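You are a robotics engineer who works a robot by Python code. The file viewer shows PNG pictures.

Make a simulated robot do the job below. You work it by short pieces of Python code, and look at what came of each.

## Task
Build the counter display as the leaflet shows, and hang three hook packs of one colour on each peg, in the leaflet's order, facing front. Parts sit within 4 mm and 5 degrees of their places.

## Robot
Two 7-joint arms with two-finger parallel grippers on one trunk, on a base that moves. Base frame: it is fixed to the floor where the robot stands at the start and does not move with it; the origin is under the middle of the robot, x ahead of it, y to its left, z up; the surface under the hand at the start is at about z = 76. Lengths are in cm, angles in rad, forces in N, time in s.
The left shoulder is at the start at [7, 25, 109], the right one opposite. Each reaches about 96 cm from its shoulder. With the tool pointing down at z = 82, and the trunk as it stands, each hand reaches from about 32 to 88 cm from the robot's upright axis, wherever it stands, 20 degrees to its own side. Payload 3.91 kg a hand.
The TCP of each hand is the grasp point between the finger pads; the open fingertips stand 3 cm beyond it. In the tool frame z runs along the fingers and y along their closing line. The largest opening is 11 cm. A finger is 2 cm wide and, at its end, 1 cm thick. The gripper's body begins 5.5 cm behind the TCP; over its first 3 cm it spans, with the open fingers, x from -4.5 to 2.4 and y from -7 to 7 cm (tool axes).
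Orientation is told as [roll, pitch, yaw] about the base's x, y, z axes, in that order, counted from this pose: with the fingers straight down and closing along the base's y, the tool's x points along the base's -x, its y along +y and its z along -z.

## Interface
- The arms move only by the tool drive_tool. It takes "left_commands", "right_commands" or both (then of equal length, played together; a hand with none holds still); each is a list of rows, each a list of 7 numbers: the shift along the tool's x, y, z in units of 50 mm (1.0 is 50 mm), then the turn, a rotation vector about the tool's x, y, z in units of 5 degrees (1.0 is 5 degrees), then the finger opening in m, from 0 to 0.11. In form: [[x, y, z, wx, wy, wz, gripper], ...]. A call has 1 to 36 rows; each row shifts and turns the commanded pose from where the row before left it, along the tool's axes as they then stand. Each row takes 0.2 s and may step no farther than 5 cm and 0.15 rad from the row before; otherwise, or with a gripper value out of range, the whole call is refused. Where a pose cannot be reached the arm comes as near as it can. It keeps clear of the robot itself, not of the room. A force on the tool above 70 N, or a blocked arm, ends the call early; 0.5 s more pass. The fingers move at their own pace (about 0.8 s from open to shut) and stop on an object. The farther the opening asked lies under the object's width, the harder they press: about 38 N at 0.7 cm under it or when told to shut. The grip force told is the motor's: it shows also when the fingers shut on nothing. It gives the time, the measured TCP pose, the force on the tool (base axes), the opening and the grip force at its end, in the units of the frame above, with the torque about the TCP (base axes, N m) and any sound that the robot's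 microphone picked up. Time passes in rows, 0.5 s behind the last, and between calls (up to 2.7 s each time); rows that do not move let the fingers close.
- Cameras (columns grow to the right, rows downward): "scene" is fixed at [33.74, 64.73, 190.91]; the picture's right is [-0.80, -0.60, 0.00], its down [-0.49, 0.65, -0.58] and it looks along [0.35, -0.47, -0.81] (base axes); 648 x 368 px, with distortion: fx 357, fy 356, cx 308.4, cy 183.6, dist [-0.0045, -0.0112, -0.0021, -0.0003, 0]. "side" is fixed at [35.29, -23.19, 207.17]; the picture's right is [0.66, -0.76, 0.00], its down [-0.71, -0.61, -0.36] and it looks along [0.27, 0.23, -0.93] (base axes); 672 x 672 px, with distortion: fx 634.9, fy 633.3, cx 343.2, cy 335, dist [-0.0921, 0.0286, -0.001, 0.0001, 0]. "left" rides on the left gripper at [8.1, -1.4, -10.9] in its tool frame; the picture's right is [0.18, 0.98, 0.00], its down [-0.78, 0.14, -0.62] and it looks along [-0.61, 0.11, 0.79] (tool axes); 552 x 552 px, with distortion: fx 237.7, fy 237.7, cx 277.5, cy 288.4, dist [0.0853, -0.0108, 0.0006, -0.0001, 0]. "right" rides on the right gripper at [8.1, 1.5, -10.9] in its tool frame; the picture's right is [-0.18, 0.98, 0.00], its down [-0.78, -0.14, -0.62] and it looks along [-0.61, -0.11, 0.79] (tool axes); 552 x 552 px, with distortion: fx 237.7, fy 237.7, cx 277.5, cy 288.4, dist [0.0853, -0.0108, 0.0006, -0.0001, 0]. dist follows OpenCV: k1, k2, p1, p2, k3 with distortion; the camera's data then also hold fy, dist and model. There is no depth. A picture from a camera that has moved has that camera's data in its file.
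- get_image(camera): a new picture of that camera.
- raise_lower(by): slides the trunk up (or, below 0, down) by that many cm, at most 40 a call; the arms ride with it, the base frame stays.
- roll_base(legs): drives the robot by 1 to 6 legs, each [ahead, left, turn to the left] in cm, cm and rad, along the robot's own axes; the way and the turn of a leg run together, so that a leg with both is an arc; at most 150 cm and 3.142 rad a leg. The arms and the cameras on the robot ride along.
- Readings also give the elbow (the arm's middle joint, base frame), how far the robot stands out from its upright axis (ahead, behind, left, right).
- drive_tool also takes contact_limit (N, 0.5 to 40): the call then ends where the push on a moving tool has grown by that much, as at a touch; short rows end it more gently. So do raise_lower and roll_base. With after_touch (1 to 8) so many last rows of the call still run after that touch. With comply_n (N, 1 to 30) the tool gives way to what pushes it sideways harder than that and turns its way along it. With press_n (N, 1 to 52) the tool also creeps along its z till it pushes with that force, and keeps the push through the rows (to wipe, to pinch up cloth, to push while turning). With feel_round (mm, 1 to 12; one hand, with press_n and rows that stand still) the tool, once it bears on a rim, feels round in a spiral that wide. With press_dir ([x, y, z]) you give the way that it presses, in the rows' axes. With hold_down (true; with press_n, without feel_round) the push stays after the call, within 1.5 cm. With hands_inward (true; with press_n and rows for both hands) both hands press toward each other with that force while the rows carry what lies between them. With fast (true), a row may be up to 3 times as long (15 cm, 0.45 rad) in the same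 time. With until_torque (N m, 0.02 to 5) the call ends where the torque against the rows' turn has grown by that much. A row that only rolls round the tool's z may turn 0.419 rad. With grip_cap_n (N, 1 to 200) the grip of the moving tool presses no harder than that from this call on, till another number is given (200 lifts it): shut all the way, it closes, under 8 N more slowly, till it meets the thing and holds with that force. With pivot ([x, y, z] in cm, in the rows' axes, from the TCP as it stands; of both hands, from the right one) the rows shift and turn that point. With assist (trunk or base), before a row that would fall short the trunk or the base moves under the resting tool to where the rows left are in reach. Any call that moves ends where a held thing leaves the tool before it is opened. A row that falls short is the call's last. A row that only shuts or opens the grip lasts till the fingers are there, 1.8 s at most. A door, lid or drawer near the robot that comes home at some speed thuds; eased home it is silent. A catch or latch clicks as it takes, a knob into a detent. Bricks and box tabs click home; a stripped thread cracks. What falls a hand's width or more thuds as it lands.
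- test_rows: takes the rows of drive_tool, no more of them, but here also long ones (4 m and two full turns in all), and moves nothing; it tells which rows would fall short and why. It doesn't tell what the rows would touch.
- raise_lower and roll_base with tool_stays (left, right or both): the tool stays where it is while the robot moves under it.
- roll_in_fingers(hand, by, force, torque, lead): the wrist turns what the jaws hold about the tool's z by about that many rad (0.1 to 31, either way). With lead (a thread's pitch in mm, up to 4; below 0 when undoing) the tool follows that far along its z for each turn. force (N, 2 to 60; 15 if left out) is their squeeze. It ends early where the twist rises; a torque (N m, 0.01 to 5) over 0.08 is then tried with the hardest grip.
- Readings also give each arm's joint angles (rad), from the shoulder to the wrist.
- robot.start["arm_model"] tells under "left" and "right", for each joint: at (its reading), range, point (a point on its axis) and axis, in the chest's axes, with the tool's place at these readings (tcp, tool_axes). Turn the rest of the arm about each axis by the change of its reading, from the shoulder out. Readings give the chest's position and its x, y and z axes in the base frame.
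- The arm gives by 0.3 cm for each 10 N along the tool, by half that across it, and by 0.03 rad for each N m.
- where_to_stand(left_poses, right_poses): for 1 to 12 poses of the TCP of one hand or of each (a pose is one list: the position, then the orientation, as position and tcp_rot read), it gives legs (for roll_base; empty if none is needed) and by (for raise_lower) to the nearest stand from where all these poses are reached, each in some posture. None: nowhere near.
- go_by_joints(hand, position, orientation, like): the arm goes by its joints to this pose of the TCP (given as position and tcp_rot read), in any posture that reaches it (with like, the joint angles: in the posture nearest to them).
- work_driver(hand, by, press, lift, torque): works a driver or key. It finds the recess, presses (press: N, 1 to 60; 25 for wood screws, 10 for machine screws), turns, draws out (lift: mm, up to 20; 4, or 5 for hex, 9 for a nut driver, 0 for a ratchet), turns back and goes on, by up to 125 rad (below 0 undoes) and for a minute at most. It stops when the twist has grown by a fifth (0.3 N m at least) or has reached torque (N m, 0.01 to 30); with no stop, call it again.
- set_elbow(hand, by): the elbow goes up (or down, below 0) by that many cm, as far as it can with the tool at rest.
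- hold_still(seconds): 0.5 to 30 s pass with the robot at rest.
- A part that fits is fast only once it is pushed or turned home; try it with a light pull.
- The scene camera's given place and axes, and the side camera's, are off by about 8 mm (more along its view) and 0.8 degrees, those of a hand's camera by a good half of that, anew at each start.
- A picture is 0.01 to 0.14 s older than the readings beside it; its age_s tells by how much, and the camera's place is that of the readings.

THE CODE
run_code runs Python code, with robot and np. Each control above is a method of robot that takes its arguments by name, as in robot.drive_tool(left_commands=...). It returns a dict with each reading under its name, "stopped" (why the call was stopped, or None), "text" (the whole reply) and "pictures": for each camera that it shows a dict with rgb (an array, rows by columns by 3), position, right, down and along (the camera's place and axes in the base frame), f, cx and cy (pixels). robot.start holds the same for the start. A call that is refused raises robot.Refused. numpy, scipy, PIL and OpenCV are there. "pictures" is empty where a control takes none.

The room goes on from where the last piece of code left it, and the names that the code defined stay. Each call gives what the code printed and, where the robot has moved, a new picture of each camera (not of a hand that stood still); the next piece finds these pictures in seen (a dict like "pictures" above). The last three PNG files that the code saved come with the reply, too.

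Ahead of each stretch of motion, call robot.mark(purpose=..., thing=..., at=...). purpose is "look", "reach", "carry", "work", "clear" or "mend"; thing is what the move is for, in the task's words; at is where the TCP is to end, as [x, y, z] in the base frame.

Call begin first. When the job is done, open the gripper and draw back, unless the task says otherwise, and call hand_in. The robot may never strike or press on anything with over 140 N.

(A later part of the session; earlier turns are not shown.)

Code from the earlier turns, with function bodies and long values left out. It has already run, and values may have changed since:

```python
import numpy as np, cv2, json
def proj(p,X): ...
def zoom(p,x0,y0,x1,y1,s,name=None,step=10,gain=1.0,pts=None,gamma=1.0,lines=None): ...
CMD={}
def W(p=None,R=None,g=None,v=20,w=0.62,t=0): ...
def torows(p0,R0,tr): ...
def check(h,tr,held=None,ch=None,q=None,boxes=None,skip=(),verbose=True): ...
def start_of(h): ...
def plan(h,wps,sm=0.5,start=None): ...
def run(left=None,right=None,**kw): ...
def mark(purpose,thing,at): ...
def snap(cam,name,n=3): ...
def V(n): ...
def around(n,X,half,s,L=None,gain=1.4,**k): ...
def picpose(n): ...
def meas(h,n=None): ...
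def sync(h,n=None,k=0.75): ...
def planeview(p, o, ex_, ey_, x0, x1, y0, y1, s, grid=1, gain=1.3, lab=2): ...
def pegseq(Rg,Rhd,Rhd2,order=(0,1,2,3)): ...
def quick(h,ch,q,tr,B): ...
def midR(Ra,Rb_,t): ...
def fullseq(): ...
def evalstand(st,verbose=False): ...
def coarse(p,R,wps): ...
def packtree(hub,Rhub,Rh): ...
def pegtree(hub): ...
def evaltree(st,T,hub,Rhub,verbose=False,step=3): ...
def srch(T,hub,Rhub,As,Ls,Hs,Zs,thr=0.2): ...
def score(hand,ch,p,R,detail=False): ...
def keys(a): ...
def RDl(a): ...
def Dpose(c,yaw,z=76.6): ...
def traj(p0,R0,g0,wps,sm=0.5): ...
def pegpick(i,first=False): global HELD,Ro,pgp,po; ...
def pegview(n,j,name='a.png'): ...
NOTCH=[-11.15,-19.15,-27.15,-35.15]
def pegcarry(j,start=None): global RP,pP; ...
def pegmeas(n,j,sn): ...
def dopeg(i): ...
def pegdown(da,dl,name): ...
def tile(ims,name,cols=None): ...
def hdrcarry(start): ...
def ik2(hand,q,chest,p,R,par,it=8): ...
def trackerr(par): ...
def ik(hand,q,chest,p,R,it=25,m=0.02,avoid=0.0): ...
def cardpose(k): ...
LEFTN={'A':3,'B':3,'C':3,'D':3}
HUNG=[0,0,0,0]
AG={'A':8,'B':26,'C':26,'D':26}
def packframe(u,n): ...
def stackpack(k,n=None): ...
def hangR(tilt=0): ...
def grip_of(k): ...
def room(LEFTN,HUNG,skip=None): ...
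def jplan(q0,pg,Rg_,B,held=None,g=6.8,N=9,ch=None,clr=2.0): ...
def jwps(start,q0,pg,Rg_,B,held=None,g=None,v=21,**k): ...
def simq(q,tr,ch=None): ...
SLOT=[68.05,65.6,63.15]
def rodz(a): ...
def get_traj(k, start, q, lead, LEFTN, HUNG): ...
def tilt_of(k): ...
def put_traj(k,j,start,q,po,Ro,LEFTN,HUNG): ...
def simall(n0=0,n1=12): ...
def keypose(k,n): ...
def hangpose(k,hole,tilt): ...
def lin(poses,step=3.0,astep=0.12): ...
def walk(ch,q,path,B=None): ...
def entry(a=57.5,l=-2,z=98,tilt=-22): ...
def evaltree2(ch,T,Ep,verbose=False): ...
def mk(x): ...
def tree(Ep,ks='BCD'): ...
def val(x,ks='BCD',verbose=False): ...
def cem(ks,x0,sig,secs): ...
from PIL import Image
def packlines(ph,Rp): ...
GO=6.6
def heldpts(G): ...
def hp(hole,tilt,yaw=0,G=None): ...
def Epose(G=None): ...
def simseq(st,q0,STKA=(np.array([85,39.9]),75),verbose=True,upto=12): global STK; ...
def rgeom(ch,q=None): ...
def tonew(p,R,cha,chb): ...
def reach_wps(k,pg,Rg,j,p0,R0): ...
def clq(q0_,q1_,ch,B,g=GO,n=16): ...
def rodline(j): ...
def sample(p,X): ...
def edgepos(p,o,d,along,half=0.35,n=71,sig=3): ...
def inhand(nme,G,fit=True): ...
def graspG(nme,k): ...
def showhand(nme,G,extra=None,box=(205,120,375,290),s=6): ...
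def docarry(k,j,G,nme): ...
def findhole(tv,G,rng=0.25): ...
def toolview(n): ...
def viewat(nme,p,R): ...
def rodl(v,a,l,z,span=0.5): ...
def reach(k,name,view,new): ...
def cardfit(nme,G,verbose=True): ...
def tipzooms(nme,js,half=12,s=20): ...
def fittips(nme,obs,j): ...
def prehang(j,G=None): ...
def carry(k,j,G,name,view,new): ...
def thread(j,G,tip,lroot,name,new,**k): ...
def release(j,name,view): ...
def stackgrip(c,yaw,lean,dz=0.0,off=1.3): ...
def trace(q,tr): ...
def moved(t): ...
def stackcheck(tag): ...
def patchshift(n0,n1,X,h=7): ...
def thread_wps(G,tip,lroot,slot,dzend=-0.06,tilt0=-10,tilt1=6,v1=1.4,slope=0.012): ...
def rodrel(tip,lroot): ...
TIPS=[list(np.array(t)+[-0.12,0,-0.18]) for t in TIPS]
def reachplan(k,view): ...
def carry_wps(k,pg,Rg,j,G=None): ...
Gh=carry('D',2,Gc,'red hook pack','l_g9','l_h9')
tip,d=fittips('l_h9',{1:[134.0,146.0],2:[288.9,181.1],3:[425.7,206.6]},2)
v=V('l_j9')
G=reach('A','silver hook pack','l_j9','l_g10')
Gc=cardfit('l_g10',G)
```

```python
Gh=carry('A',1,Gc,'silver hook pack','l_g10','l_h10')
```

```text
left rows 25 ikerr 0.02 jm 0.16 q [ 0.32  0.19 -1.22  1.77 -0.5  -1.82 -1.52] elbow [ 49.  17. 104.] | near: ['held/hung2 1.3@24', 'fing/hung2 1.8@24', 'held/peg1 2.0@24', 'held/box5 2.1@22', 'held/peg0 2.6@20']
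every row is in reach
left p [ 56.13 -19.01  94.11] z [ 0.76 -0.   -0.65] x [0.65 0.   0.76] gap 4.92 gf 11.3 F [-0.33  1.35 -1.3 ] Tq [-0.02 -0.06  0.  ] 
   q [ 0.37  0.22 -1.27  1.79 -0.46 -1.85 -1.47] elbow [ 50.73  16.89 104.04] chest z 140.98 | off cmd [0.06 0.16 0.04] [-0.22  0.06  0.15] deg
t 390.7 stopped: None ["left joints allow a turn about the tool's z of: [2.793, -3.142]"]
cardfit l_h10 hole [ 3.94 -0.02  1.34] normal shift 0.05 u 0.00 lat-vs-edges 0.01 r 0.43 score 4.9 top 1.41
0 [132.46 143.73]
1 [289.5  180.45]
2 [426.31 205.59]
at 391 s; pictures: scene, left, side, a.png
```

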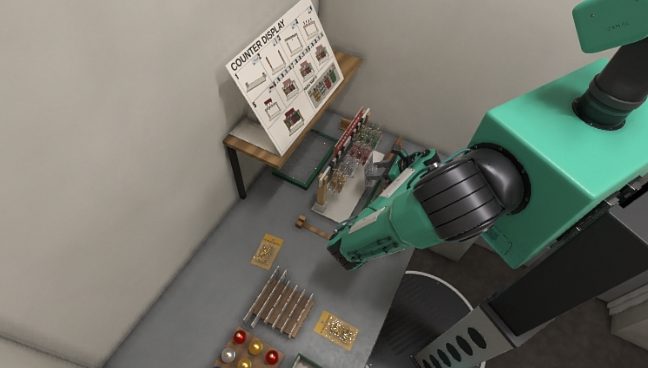

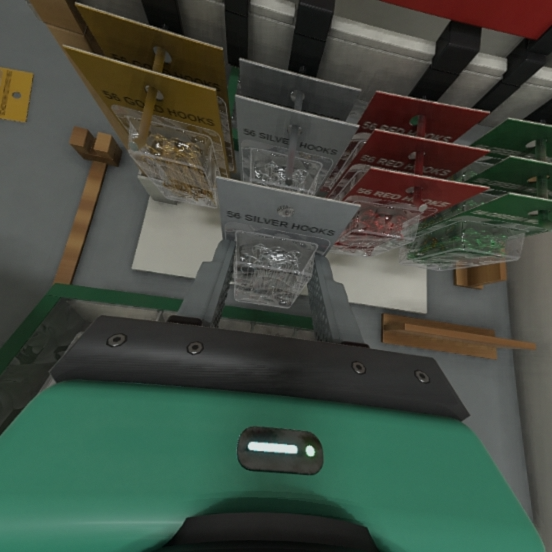

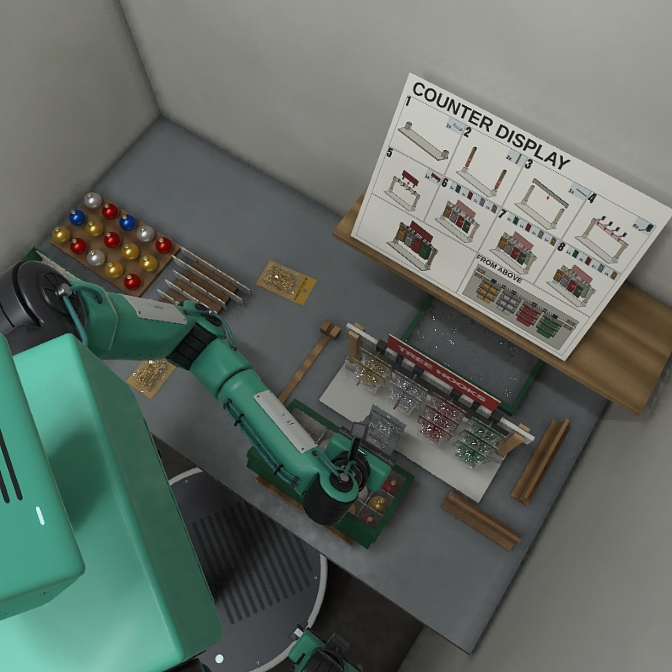

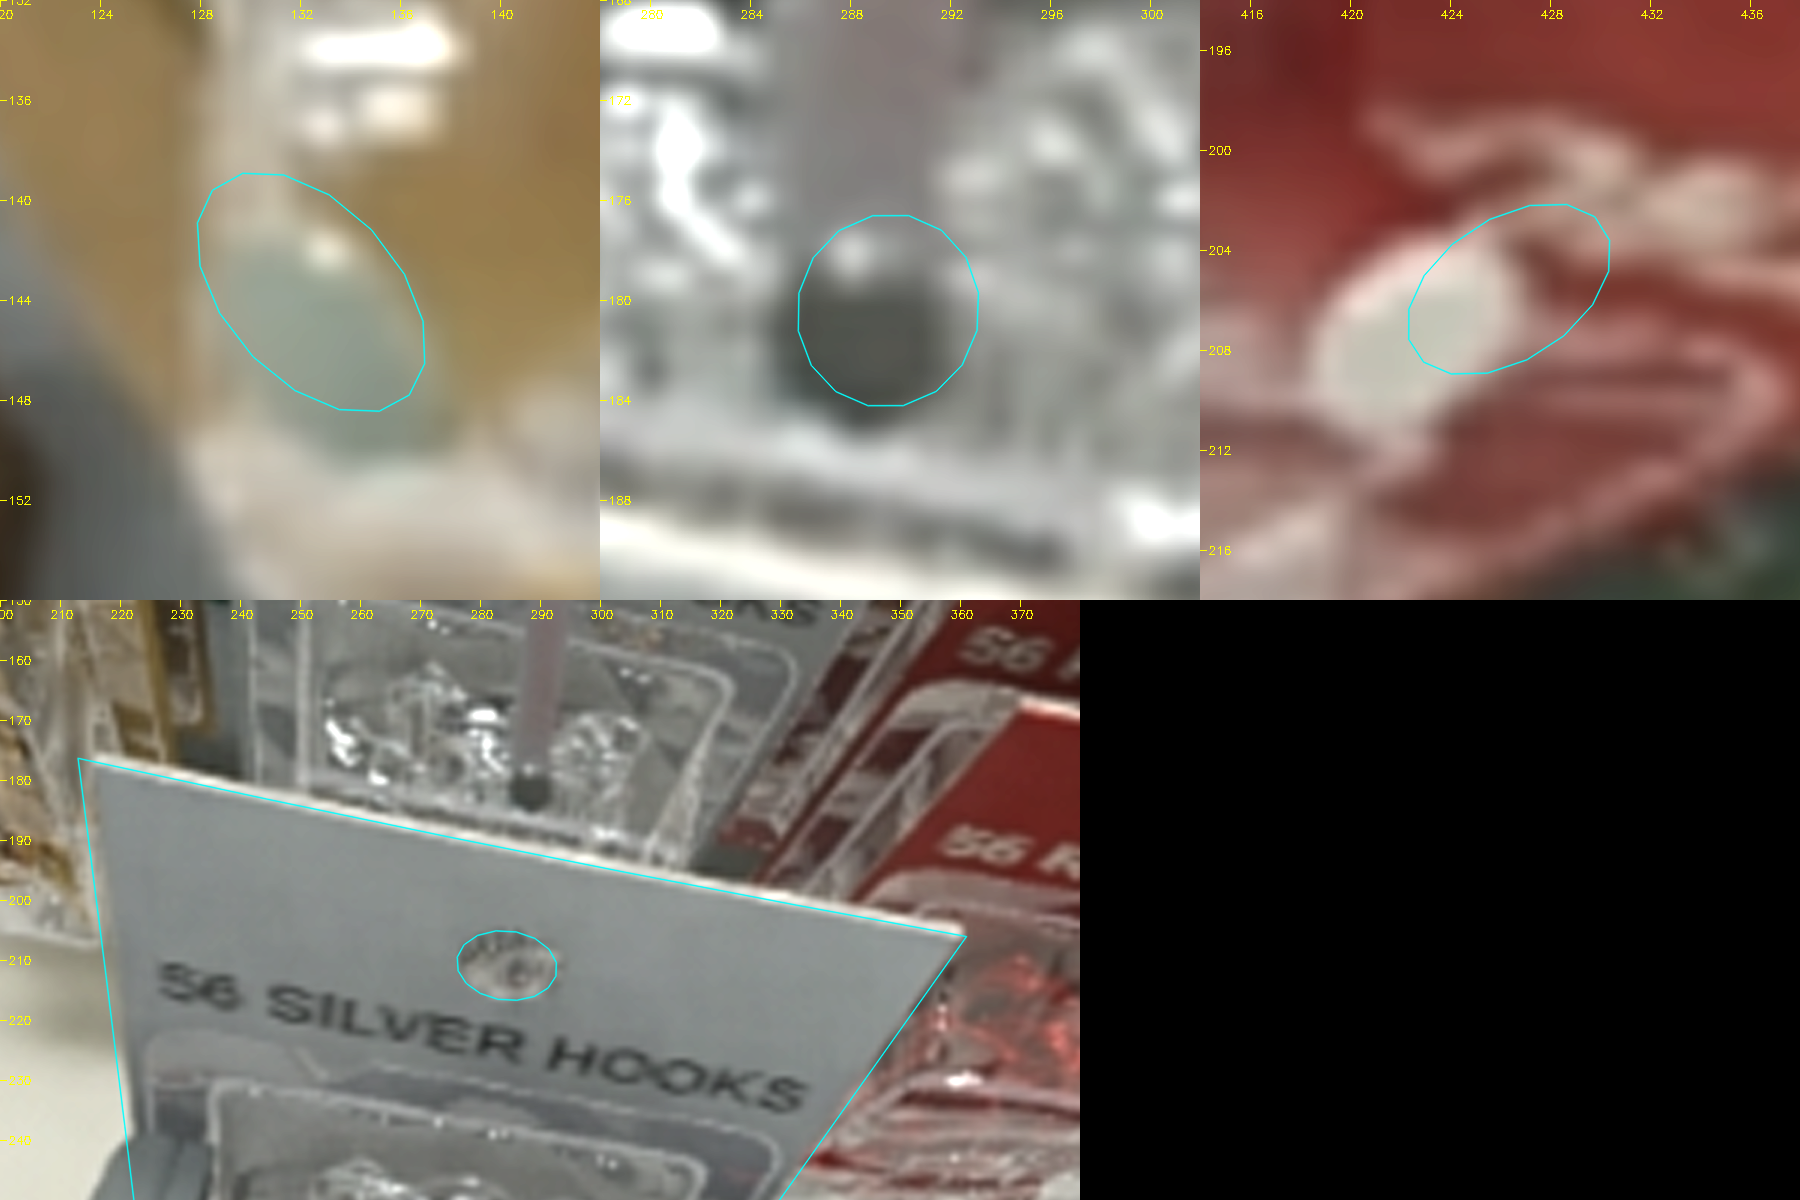

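```python
tip,d=fittips('l_h10',{0:[133.2,146.1],1:[288.4,181.5],2:[422.6,207.5]},1)
Gu=(0.75*Gc[0]+0.25*Gh[0],Gc[1])
r=thread(1,Gu,tip,NOTCH[1]+d[1]-0.08,'silver hook pack','l_i10',tilt1=7)
```

```text
display shift [ 0.02  0.04 -0.16] res [-0.1 -0.3 -0.2  0.5  0.7 -0.7]
tip [ 61.71 -19.16  95.65] rod l [-19.31 -19.15 -19.11 -19.15 -18.78]
left rows 17 ikerr 0.01 jm 0.17 q [ 0.35  0.21 -1.29  1.59 -0.74 -1.74 -1.41] elbow [ 50.  17. 104.] | near: ['held/hung1 -1.2@16', 'fing/hung1 -0.4@16', 'fing/hung2 0.4@16', 'held/hung2 0.9@16', 'fing/hung0 0.9@14', 'held/hung0 0.9@13', 'held/box5 2.2@0']
every row is in reach
left p [ 60.31 -19.13  92.13] z [ 0.92 -0.   -0.4 ] x [ 0.4  -0.    0.92] gap 4.92 gf 10.7 F [-1.27 -0.45  0.6 ] Tq [ 0.02 -0.02 -0.01] 
   q [ 0.41  0.23 -1.37  1.61 -0.68 -1.79 -1.37] elbow [ 52.36  16.24 104.77] chest z 140.98 | off cmd [-0.01  0.03  0.05] [ 0.02  0.21 -0.22] deg
t 394.4 stopped: None ["left joints allow a turn about the tool's z of: [2.618, -4.712]"]
cardfit l_i10 hole [4.06 0.03 1.17] normal shift 0.13 u 0.09 lat-vs-edges 0.06 r 0.42 score 3.9 top 1.31
at 394 s; pictures: scene, left, side, a.png
```

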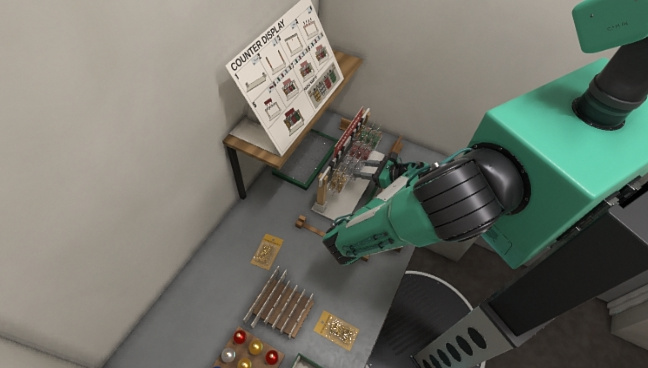

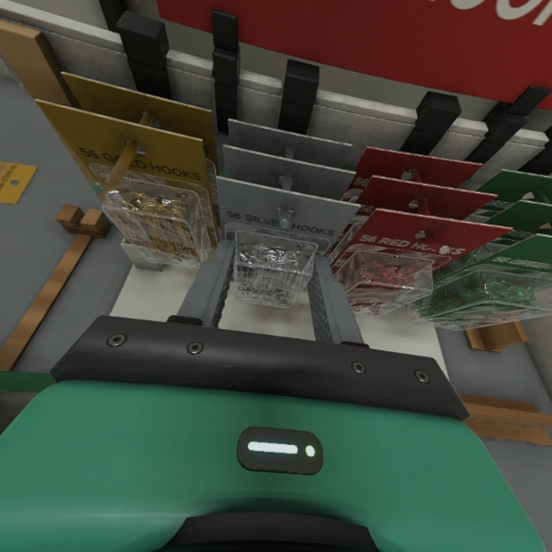

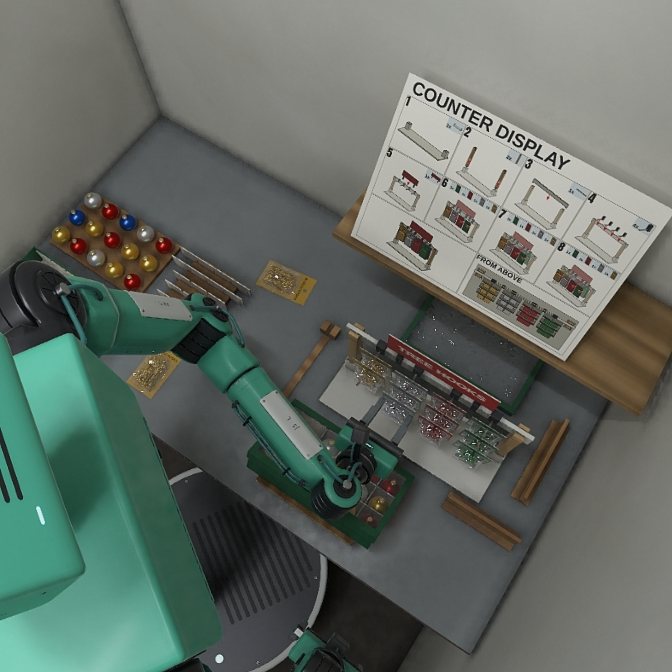

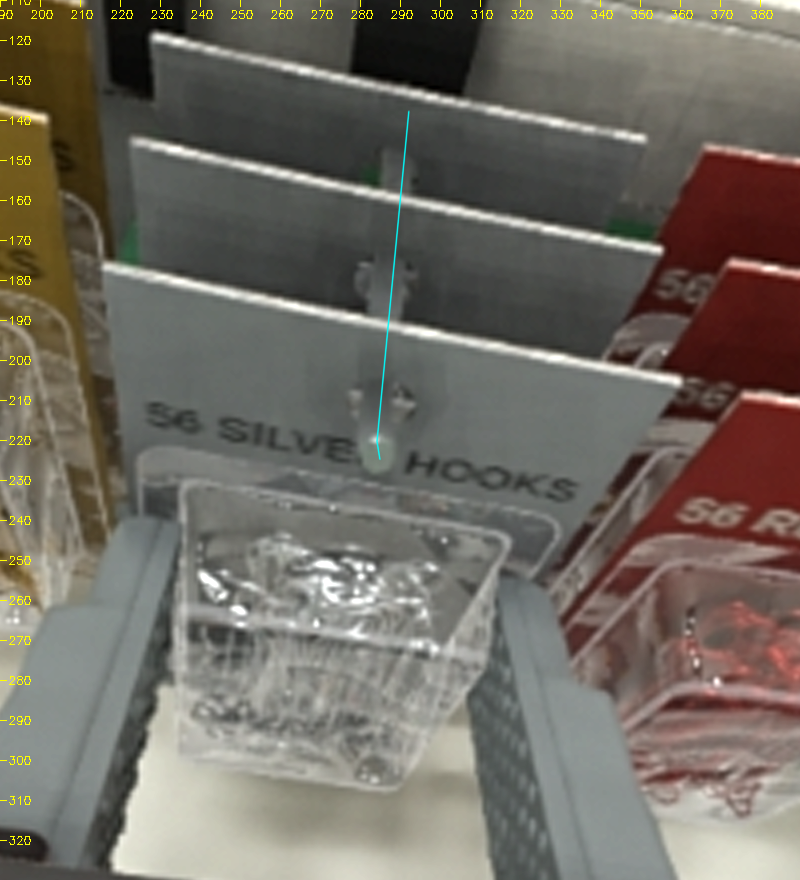

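```python
r=release(1,'silver hook pack','l_j10')
v=V('l_j10'); Image.fromarray(zoom(v,60,20,520,280,3,gain=1.5)).save('c.png')
for ag in (30,27,25):
    AG['B']=ag; Gb=grip_of('B'); pg,Rg=keypose('B',1)
    tr=plan('left',[W(*Epose(),v=24),W(pg+[0,0,10],Rg,v=24),W(pg,Rg,v=7)]); print(ag,end=' '); q=check('left',tr,boxes=room(LEFTN,HUNG,'B'),skip=('table',))
    t2=traj(pg,Rg,5,carry_wps('B',pg,Rg,0,Gb)+thread_wps(Gb,TIPS[0],NOTCH[0],SLOT[2],tilt1=7)); check('left',t2,heldpts(Gb),None,q,room(LEFTN,HUNG,'B'),skip=('table','peg0','hung0','hung1'))
AG['B']=30
```

```text
left rows 8 ikerr 0.01 jm 0.17 q [ 0.3   0.18 -1.23  1.78 -0.57 -1.83 -1.52] elbow [ 48.  17. 103.] | near: ['fing/hung2 -0.4@1', 'fing/hung0 0.1@0']
left p [ 55.02 -19.24  94.47] z [ 0.79  0.   -0.62] x [ 0.62 -0.    0.79] gap 6.65 gf 0.0 F [ 0.41 -0.76 -0.5 ] Tq [0.   0.   0.02] 
   q [ 0.35  0.2  -1.29  1.78 -0.52 -1.88 -1.48] elbow [ 49.81  16.55 103.82] chest z 140.98 | off cmd [ 0.11 -0.09  0.06] [ 0.11  0.03 -0.05] deg
t 396.7 stopped: None ["left joints allow a turn about the tool's z of: [2.793, -3.316]"]
30 left rows 25 ikerr 0.01 jm 0.13 q [-0.08  1.24 -1.12  1.78  1.33 -0.85 -2.22] elbow [ 54.  51. 127.] | near: ['cam/div 1.4@24', 'fing/hung1 2.6@2', 'fing/hung2 2.8@0']
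left rows 33 ikerr 0.02 jm 0.11 q [ 0.23  0.38 -1.25  1.77 -0.81 -1.72 -1.42] elbow [ 49.  25. 104.] | near: ['cam/div 1.6@0', 'held/box5 2.2@17']
27 left rows 24 ikerr 0.02 jm 0.12 q [-0.09  1.26 -1.13  1.81  1.25 -0.8  -2.15] elbow [ 54.  51. 127.] | near: ['cam/div 2.1@23', 'fing/hung1 2.6@2', 'fing/hung2 2.8@0']
left rows 33 ikerr 0.01 jm 0.10 q [ 0.22  0.37 -1.25  1.74 -0.87 -1.72 -1.4 ] elbow [ 49.  25. 104.] | near: ['held/box5 2.2@17', 'cam/div 2.4@0']
25 left rows 24 ikerr 0.02 jm 0.12 q [-0.1   1.26 -1.13  1.83  1.19 -0.78 -2.1 ] elbow [ 54.  51. 127.] | near: ['fing/hung1 2.6@2', 'cam/div 2.6@23', 'fing/hung2 2.8@0']
left rows 33 ikerr 0.01 jm 0.10 q [ 0.21  0.36 -1.25  1.73 -0.91 -1.72 -1.4 ] elbow [ 48.  25. 104.] | near: ['held/box5 2.2@17', 'cam/div 2.9@0']
at 397 s; pictures: scene, left, side, c.png
```

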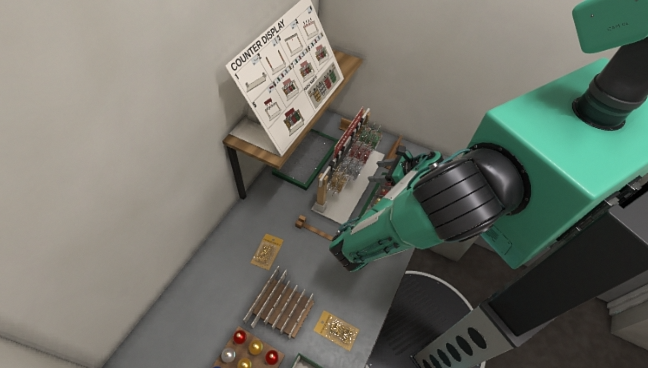

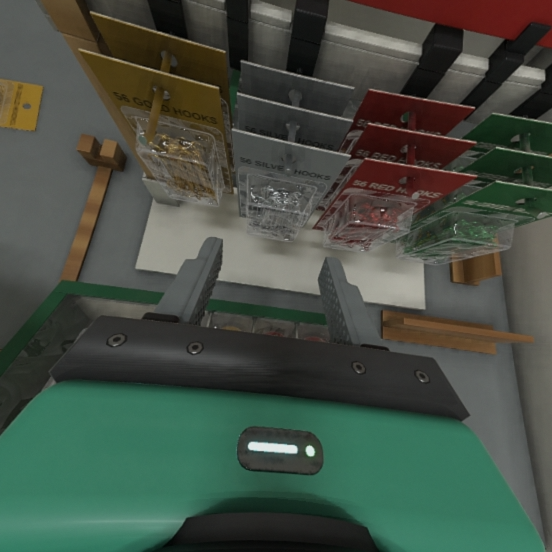

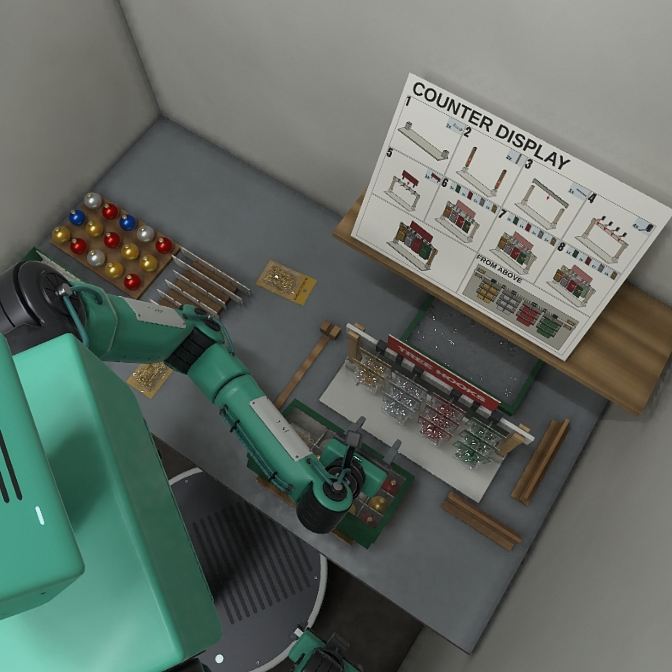

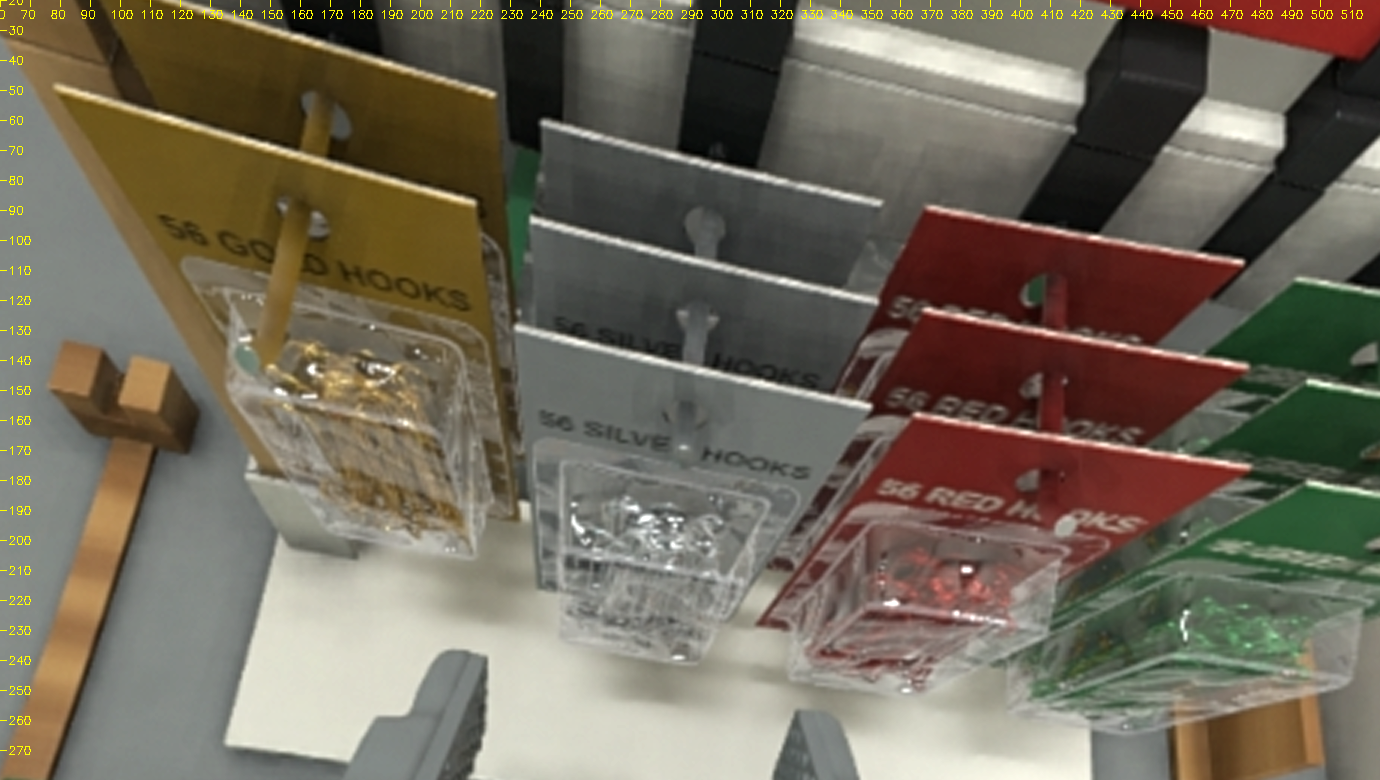

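```python
AG['B']=26; G0=grip_of('B')
G=reach('B','gold hook pack','l_j10','l_g11'); Gc=cardfit('l_g11',G)
```

```text
left rows 21 ikerr 0.01 jm 0.12 q [-0.06  1.27 -1.18  1.82  1.23 -0.78 -2.12] elbow [ 54.  51. 127.] | near: ['cam/div 2.5@20', 'fing/hung1 2.6@2', 'fing/hung2 2.8@0']
every row is in reach
left p [47.71 30.28 79.68] z [-0.44 -0.01 -0.9 ] x [ 0.9  -0.   -0.44] gap 4.97 gf 10.6 F [0.73 1.02 1.8 ] Tq [-0.03 -0.01  0.  ] 
   q [ 0.03  1.29 -1.28  1.83  1.23 -0.74 -2.11] elbow [ 55.01  50.87 127.78] chest z 140.66 | off cmd [0.27 0.2  0.05] [-0.31  0.01 -0.23] deg
t 402.6 stopped: None ["left joints allow a turn about the tool's z of: [0.873, -5.236]"]
plane offset -0.10
hole shift u -0.17 lat -0.01 r 0.47 score 7.2 | width 6.95 centre 0.01 top 1.29 yaw 0.2 hole in tool [4.1  0.01 1.84]
cardfit l_g11 hole [4.11 0.   1.79] normal shift 0.03 u 0.00 lat-vs-edges -0.01 r 0.47 score 7.2 top 1.28
at 403 s; pictures: scene, left, side, a.png
```

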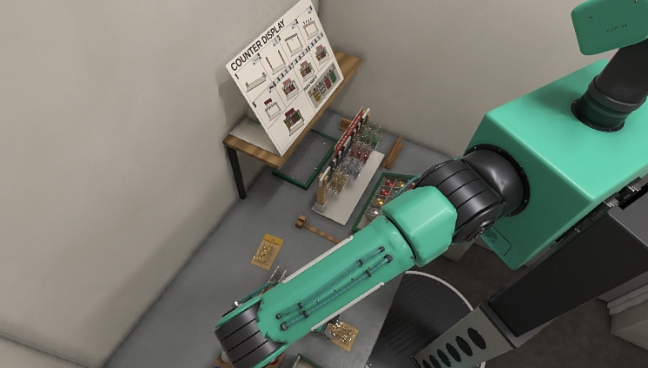

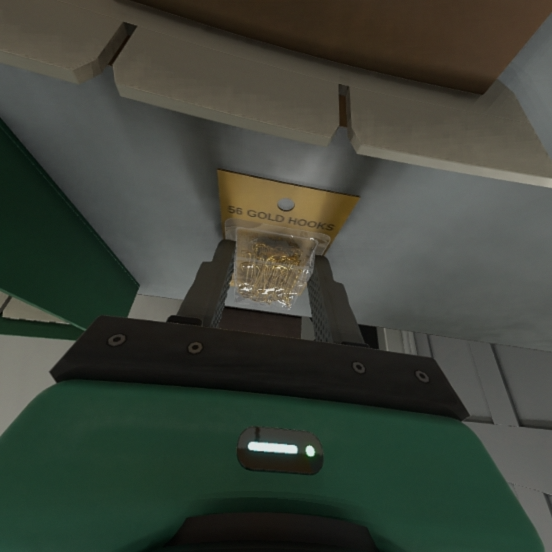

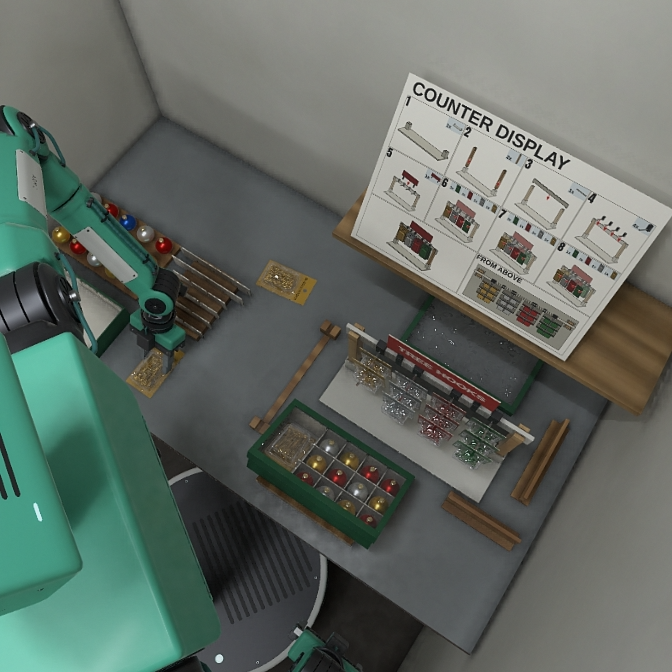

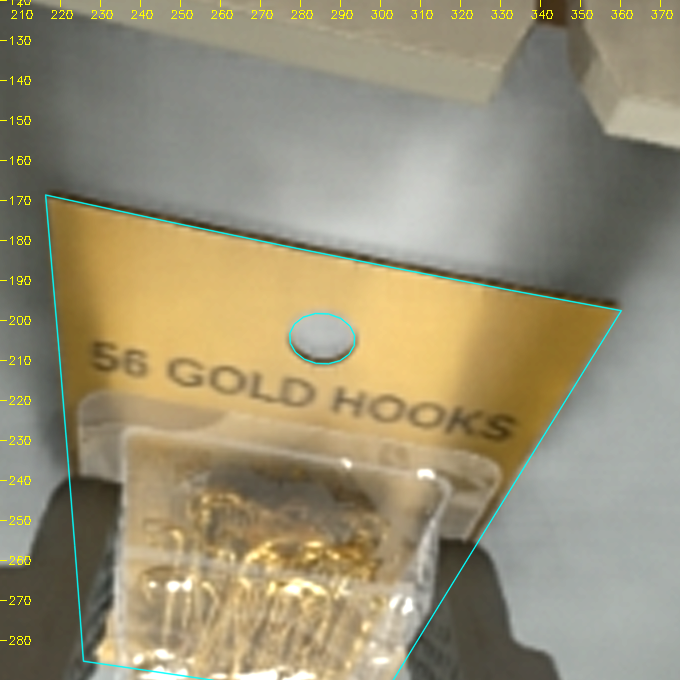

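```python
TIPS=[list(np.array(t)+[0,0,-0.1]) for t in TIPS]
Gh=carry('B',0,Gc,'gold hook pack','l_g11','l_h11')
```

```text
left rows 20 ikerr 0.02 jm 0.09 q [ 0.24  0.37 -1.26  1.94 -0.59 -1.83 -1.47] elbow [ 50.  25. 104.] | near: ['held/hung1 1.2@19', 'held/peg0 2.0@19', 'fing/hung1 2.0@19', 'held/box5 2.1@17', 'cam/div 2.7@0']
every row is in reach
left p [ 55.92 -11.21  93.62] z [ 0.81 -0.   -0.59] x [ 0.59 -0.01  0.81] gap 4.93 gf 11.2 F [-0.6  -0.73 -0.7 ] Tq [ 0.01 -0.02 -0.01] 
   q [ 0.29  0.39 -1.33  1.94 -0.55 -1.86 -1.43] elbow [ 51.5   24.18 104.48] chest z 140.67 | off cmd [ 0.11  0.   -0.19] [0.36 0.04 0.07] deg
t 406.8 stopped: None ["left joints allow a turn about the tool's z of: [2.793, -4.363]"]
cardfit l_h11 hole [ 4.21 -0.06  1.52] normal shift 0.21 u 0.00 lat-vs-edges -0.09 r 0.43 score 6.7 top 1.31
0 [289.19 176.39]
1 [423.52 201.52]
at 407 s; pictures: scene, left, side, a.png
```

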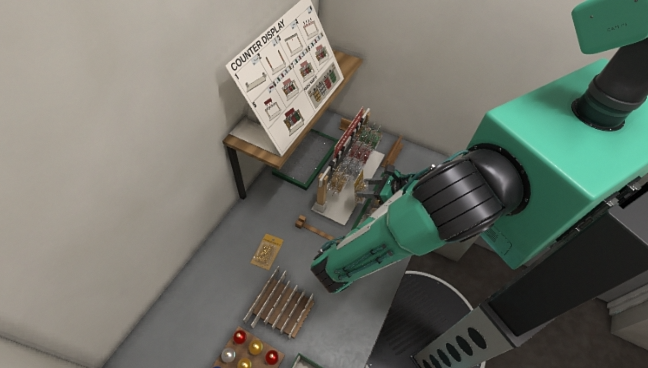

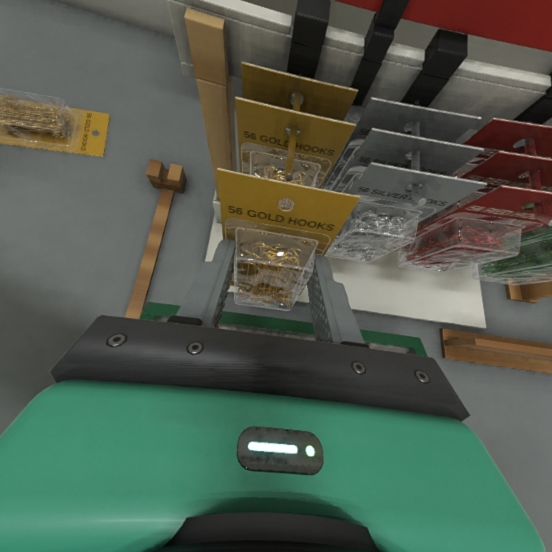

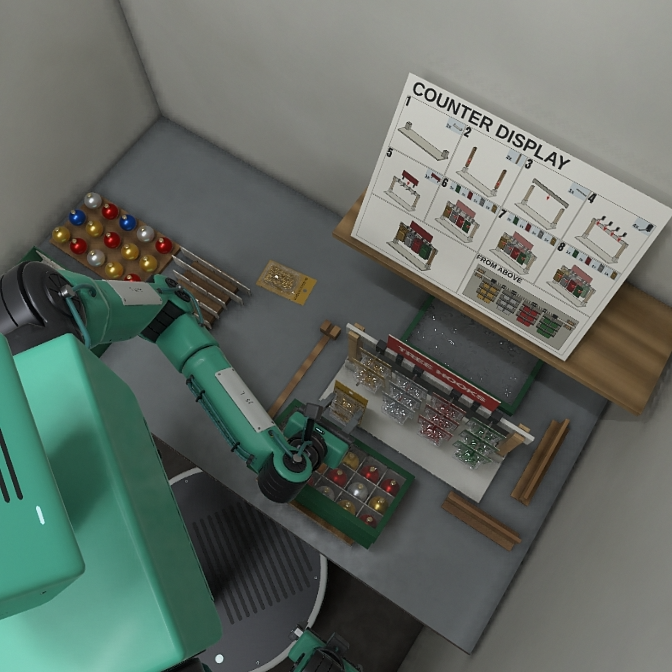

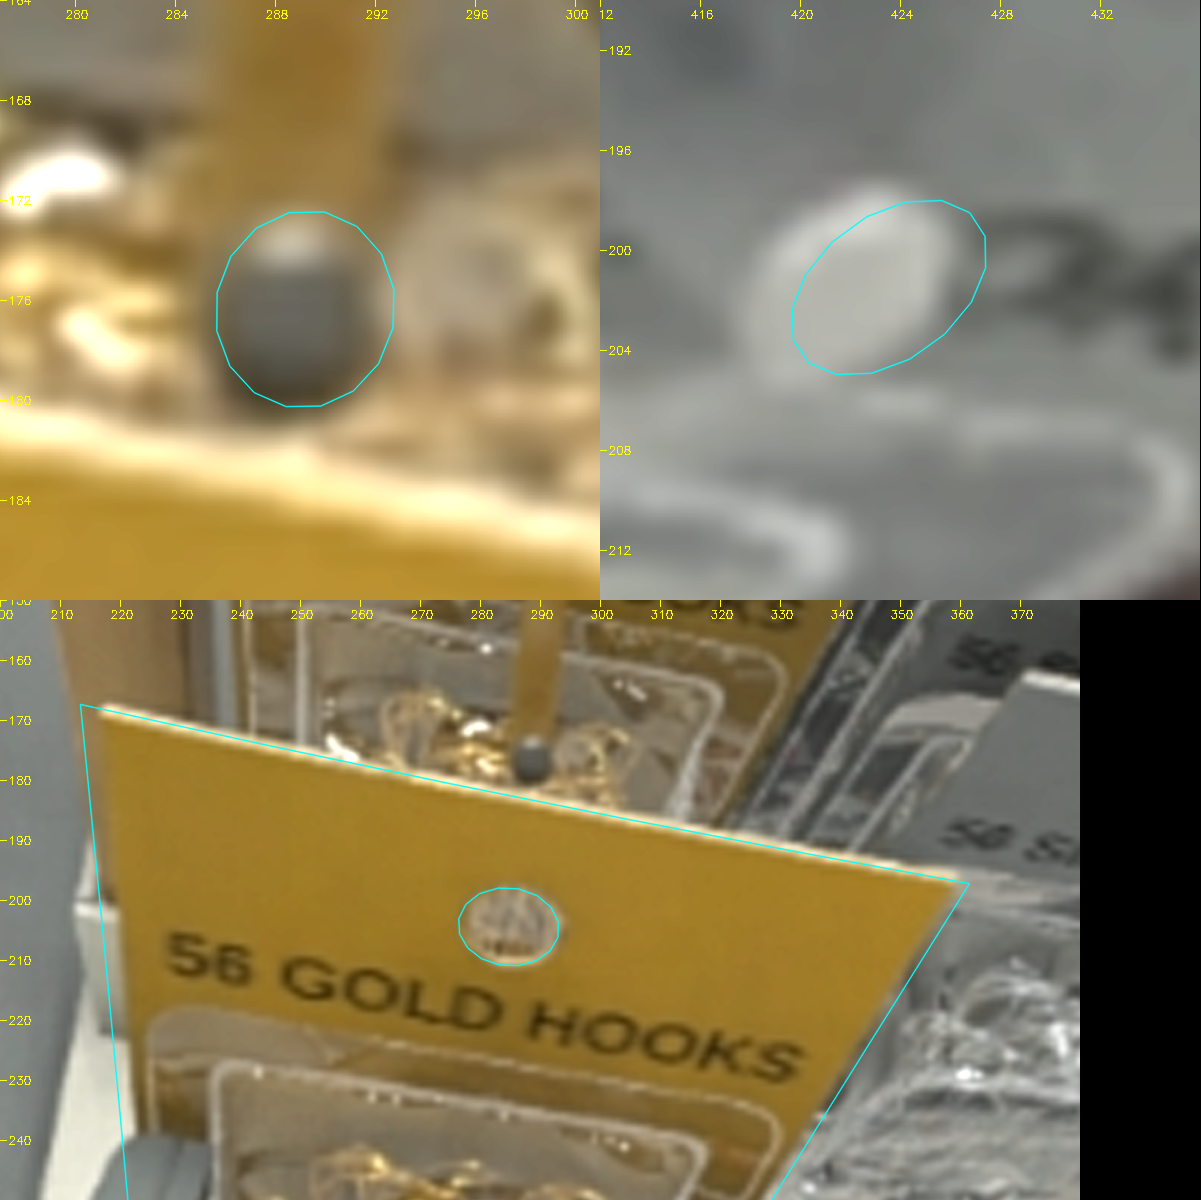

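```python
print(proj(toolview('l_h11'),Gc[0]))
tip,d=fittips('l_h11',{0:[288.6,177.0],1:[421.9,201.6]},0)
r=thread(0,Gc,tip,NOTCH[0]+d[1]-0.08,'gold hook pack','l_i11',tilt1=7)
```

```text
[285.33 204.73]
display shift [ 0.01  0.03 -0.06] res [-0.1 -0.1  0.3  0.3]
tip [ 61.69 -11.21  95.67] rod l [-11.21 -11.21 -11.2  -11.03 -11.1 ]
left rows 17 ikerr 0.02 jm 0.16 q [ 0.25  0.38 -1.3   1.74 -0.86 -1.75 -1.38] elbow [ 50.  25. 104.] | near: ['held/hung0 -1.2@16', 'fing/hung0 -0.2@16', 'fing/hung1 0.4@15', 'held/hung1 0.8@5', 'held/box5 2.2@0']
every row is in reach
left p [ 60.15 -11.25  91.85] z [ 0.95 -0.01 -0.33] x [ 0.33 -0.    0.95] gap 4.93 gf 10.8 F [ 0.32  0.97 -0.7 ] Tq [ 0.01 -0.01  0.01] 
   q [ 0.29  0.39 -1.36  1.75 -0.83 -1.78 -1.35] elbow [ 51.41  24.47 104.61] chest z 140.68 | off cmd [ 0.03 -0.07  0.01] [-0.02  0.08 -0.06] deg
t 410.7 stopped: None ["left joints allow a turn about the tool's z of: [1.92, -4.712]"]
cardfit l_i11 hole [ 4.16 -0.02  1.66] normal shift 0.10 u 0.00 lat-vs-edges -0.05 r 0.45 score 4.9 top 1.39
at 411 s; pictures: scene, left, side, a.png
```

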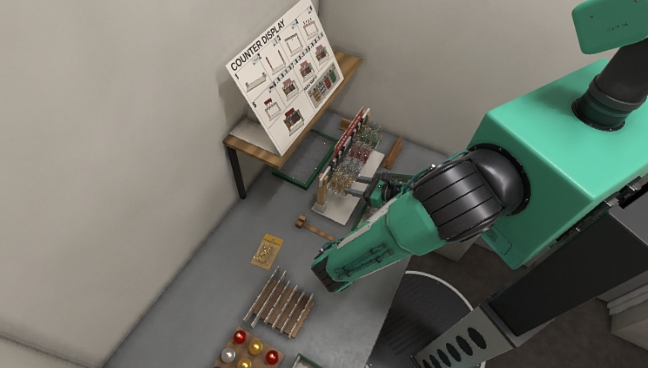

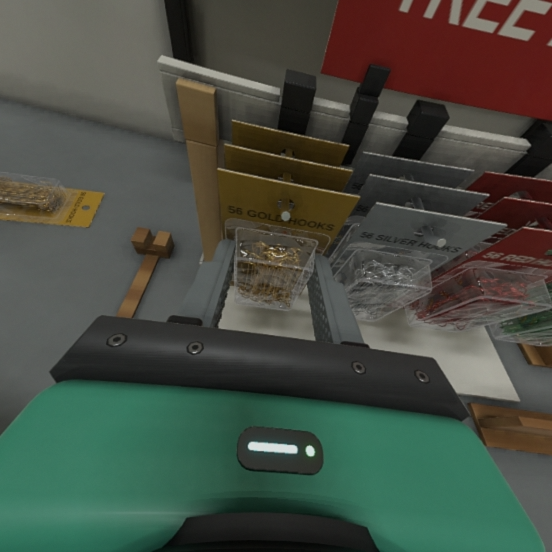

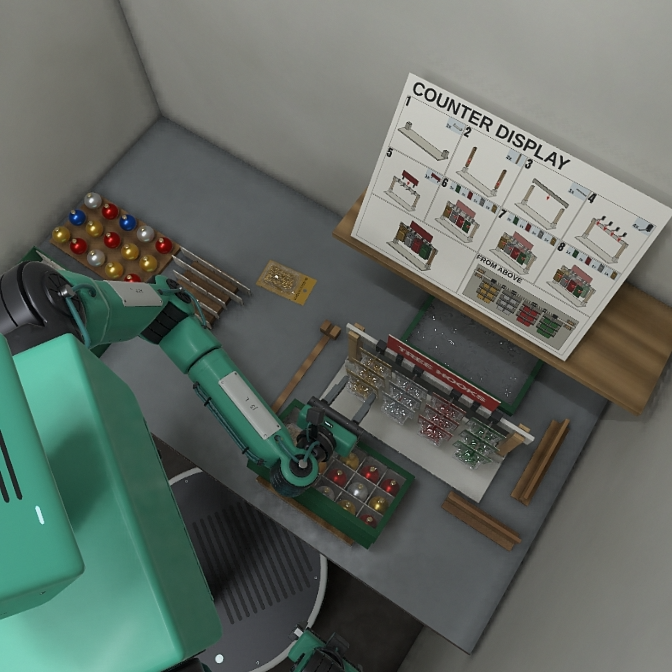

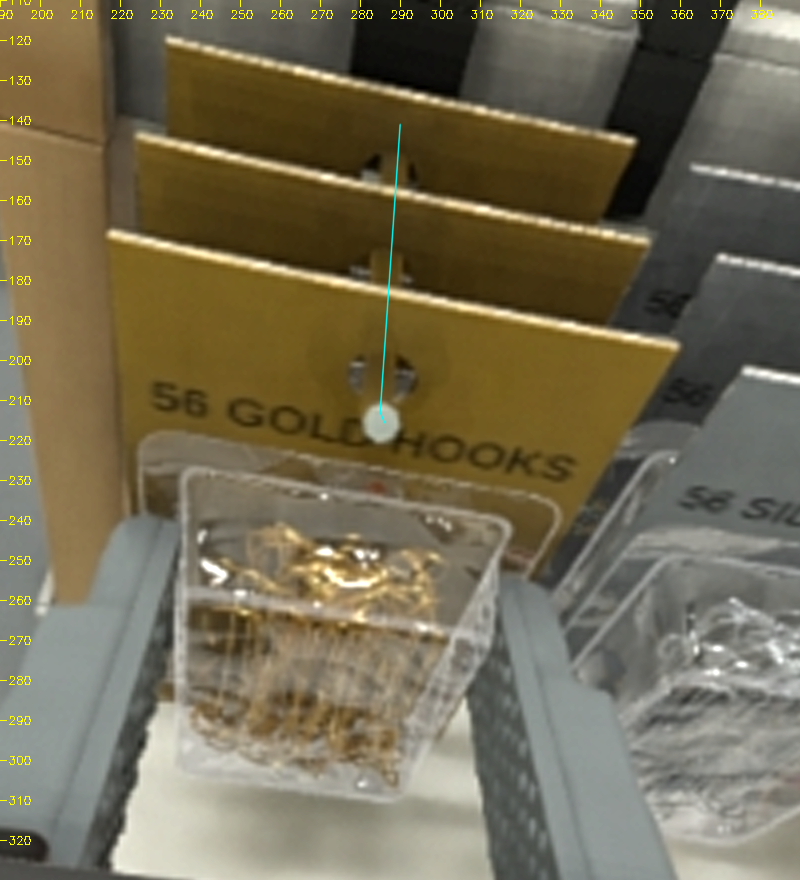

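```python
p,R=CMD['left']; back=hp([58.6,p[1],96.8],-4); fin=hp([57,3,103],-12,-28)
tr=[(p,R,GO)]+traj(p,R,GO,[W(t=0.1),W(p+[-2,0,0.2],v=8),W(*back,v=16),W(*fin,v=18,w=0.55)])
check('left',tr,boxes=room(LEFTN,HUNG),skip=('table','peg0','hung0'))
t=robot.test_rows(left_commands=torows(*start_of('left'),tr))['text']; print(t[:200]); assert 'every row' in t
mark('clear','gold hook pack',fin[0]); r=run(left=tr); HUNG[0]+=1
snap('left','l_end',4); snap('side','s_end',4); snap('scene','c_end',4)
Image.fromarray(around('s_end',[67,-23,93],(115,90),8,gain=1.3)).save('a.png')
Image.fromarray(zoom(V('l_end'),100,0,552,330,4,gain=1.4)).save('b.png')
Image.fromarray(around('c_end',[67,-23,93],(60,70),10,gain=1.1)).save('c.png')
```

```text
left rows 12 ikerr 0.01 jm 0.06 q [ 0.11  1.03 -1.37  2.46 -0.63 -1.43 -1.53] elbow [ 54.  46. 119.] | near: ['fing/hung1 -0.1@0']
every row is in reach
left p [ 53.51   4.66 100.76] z [ 0.69 -0.37 -0.62] x [ 0.55 -0.29  0.79] gap 6.62 gf 0.1 F [0.05 0.4  0.3 ] Tq [-0.   -0.01  0.  ] 
   q [ 0.04  1.01 -1.31  2.46 -0.64 -1.42 -1.56] elbow [ 53.56  46.17 117.9 ] chest z 140.76 | off cmd [-0.04 -0.18  0.05] [-0.12  0.23  0.03] deg
t 414.6 stopped: None ["left joints allow a turn about the tool's z of: [1.571, -5.934]"]
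at 415 s; pictures: scene, left, side, a.png, b.png, c.png
```

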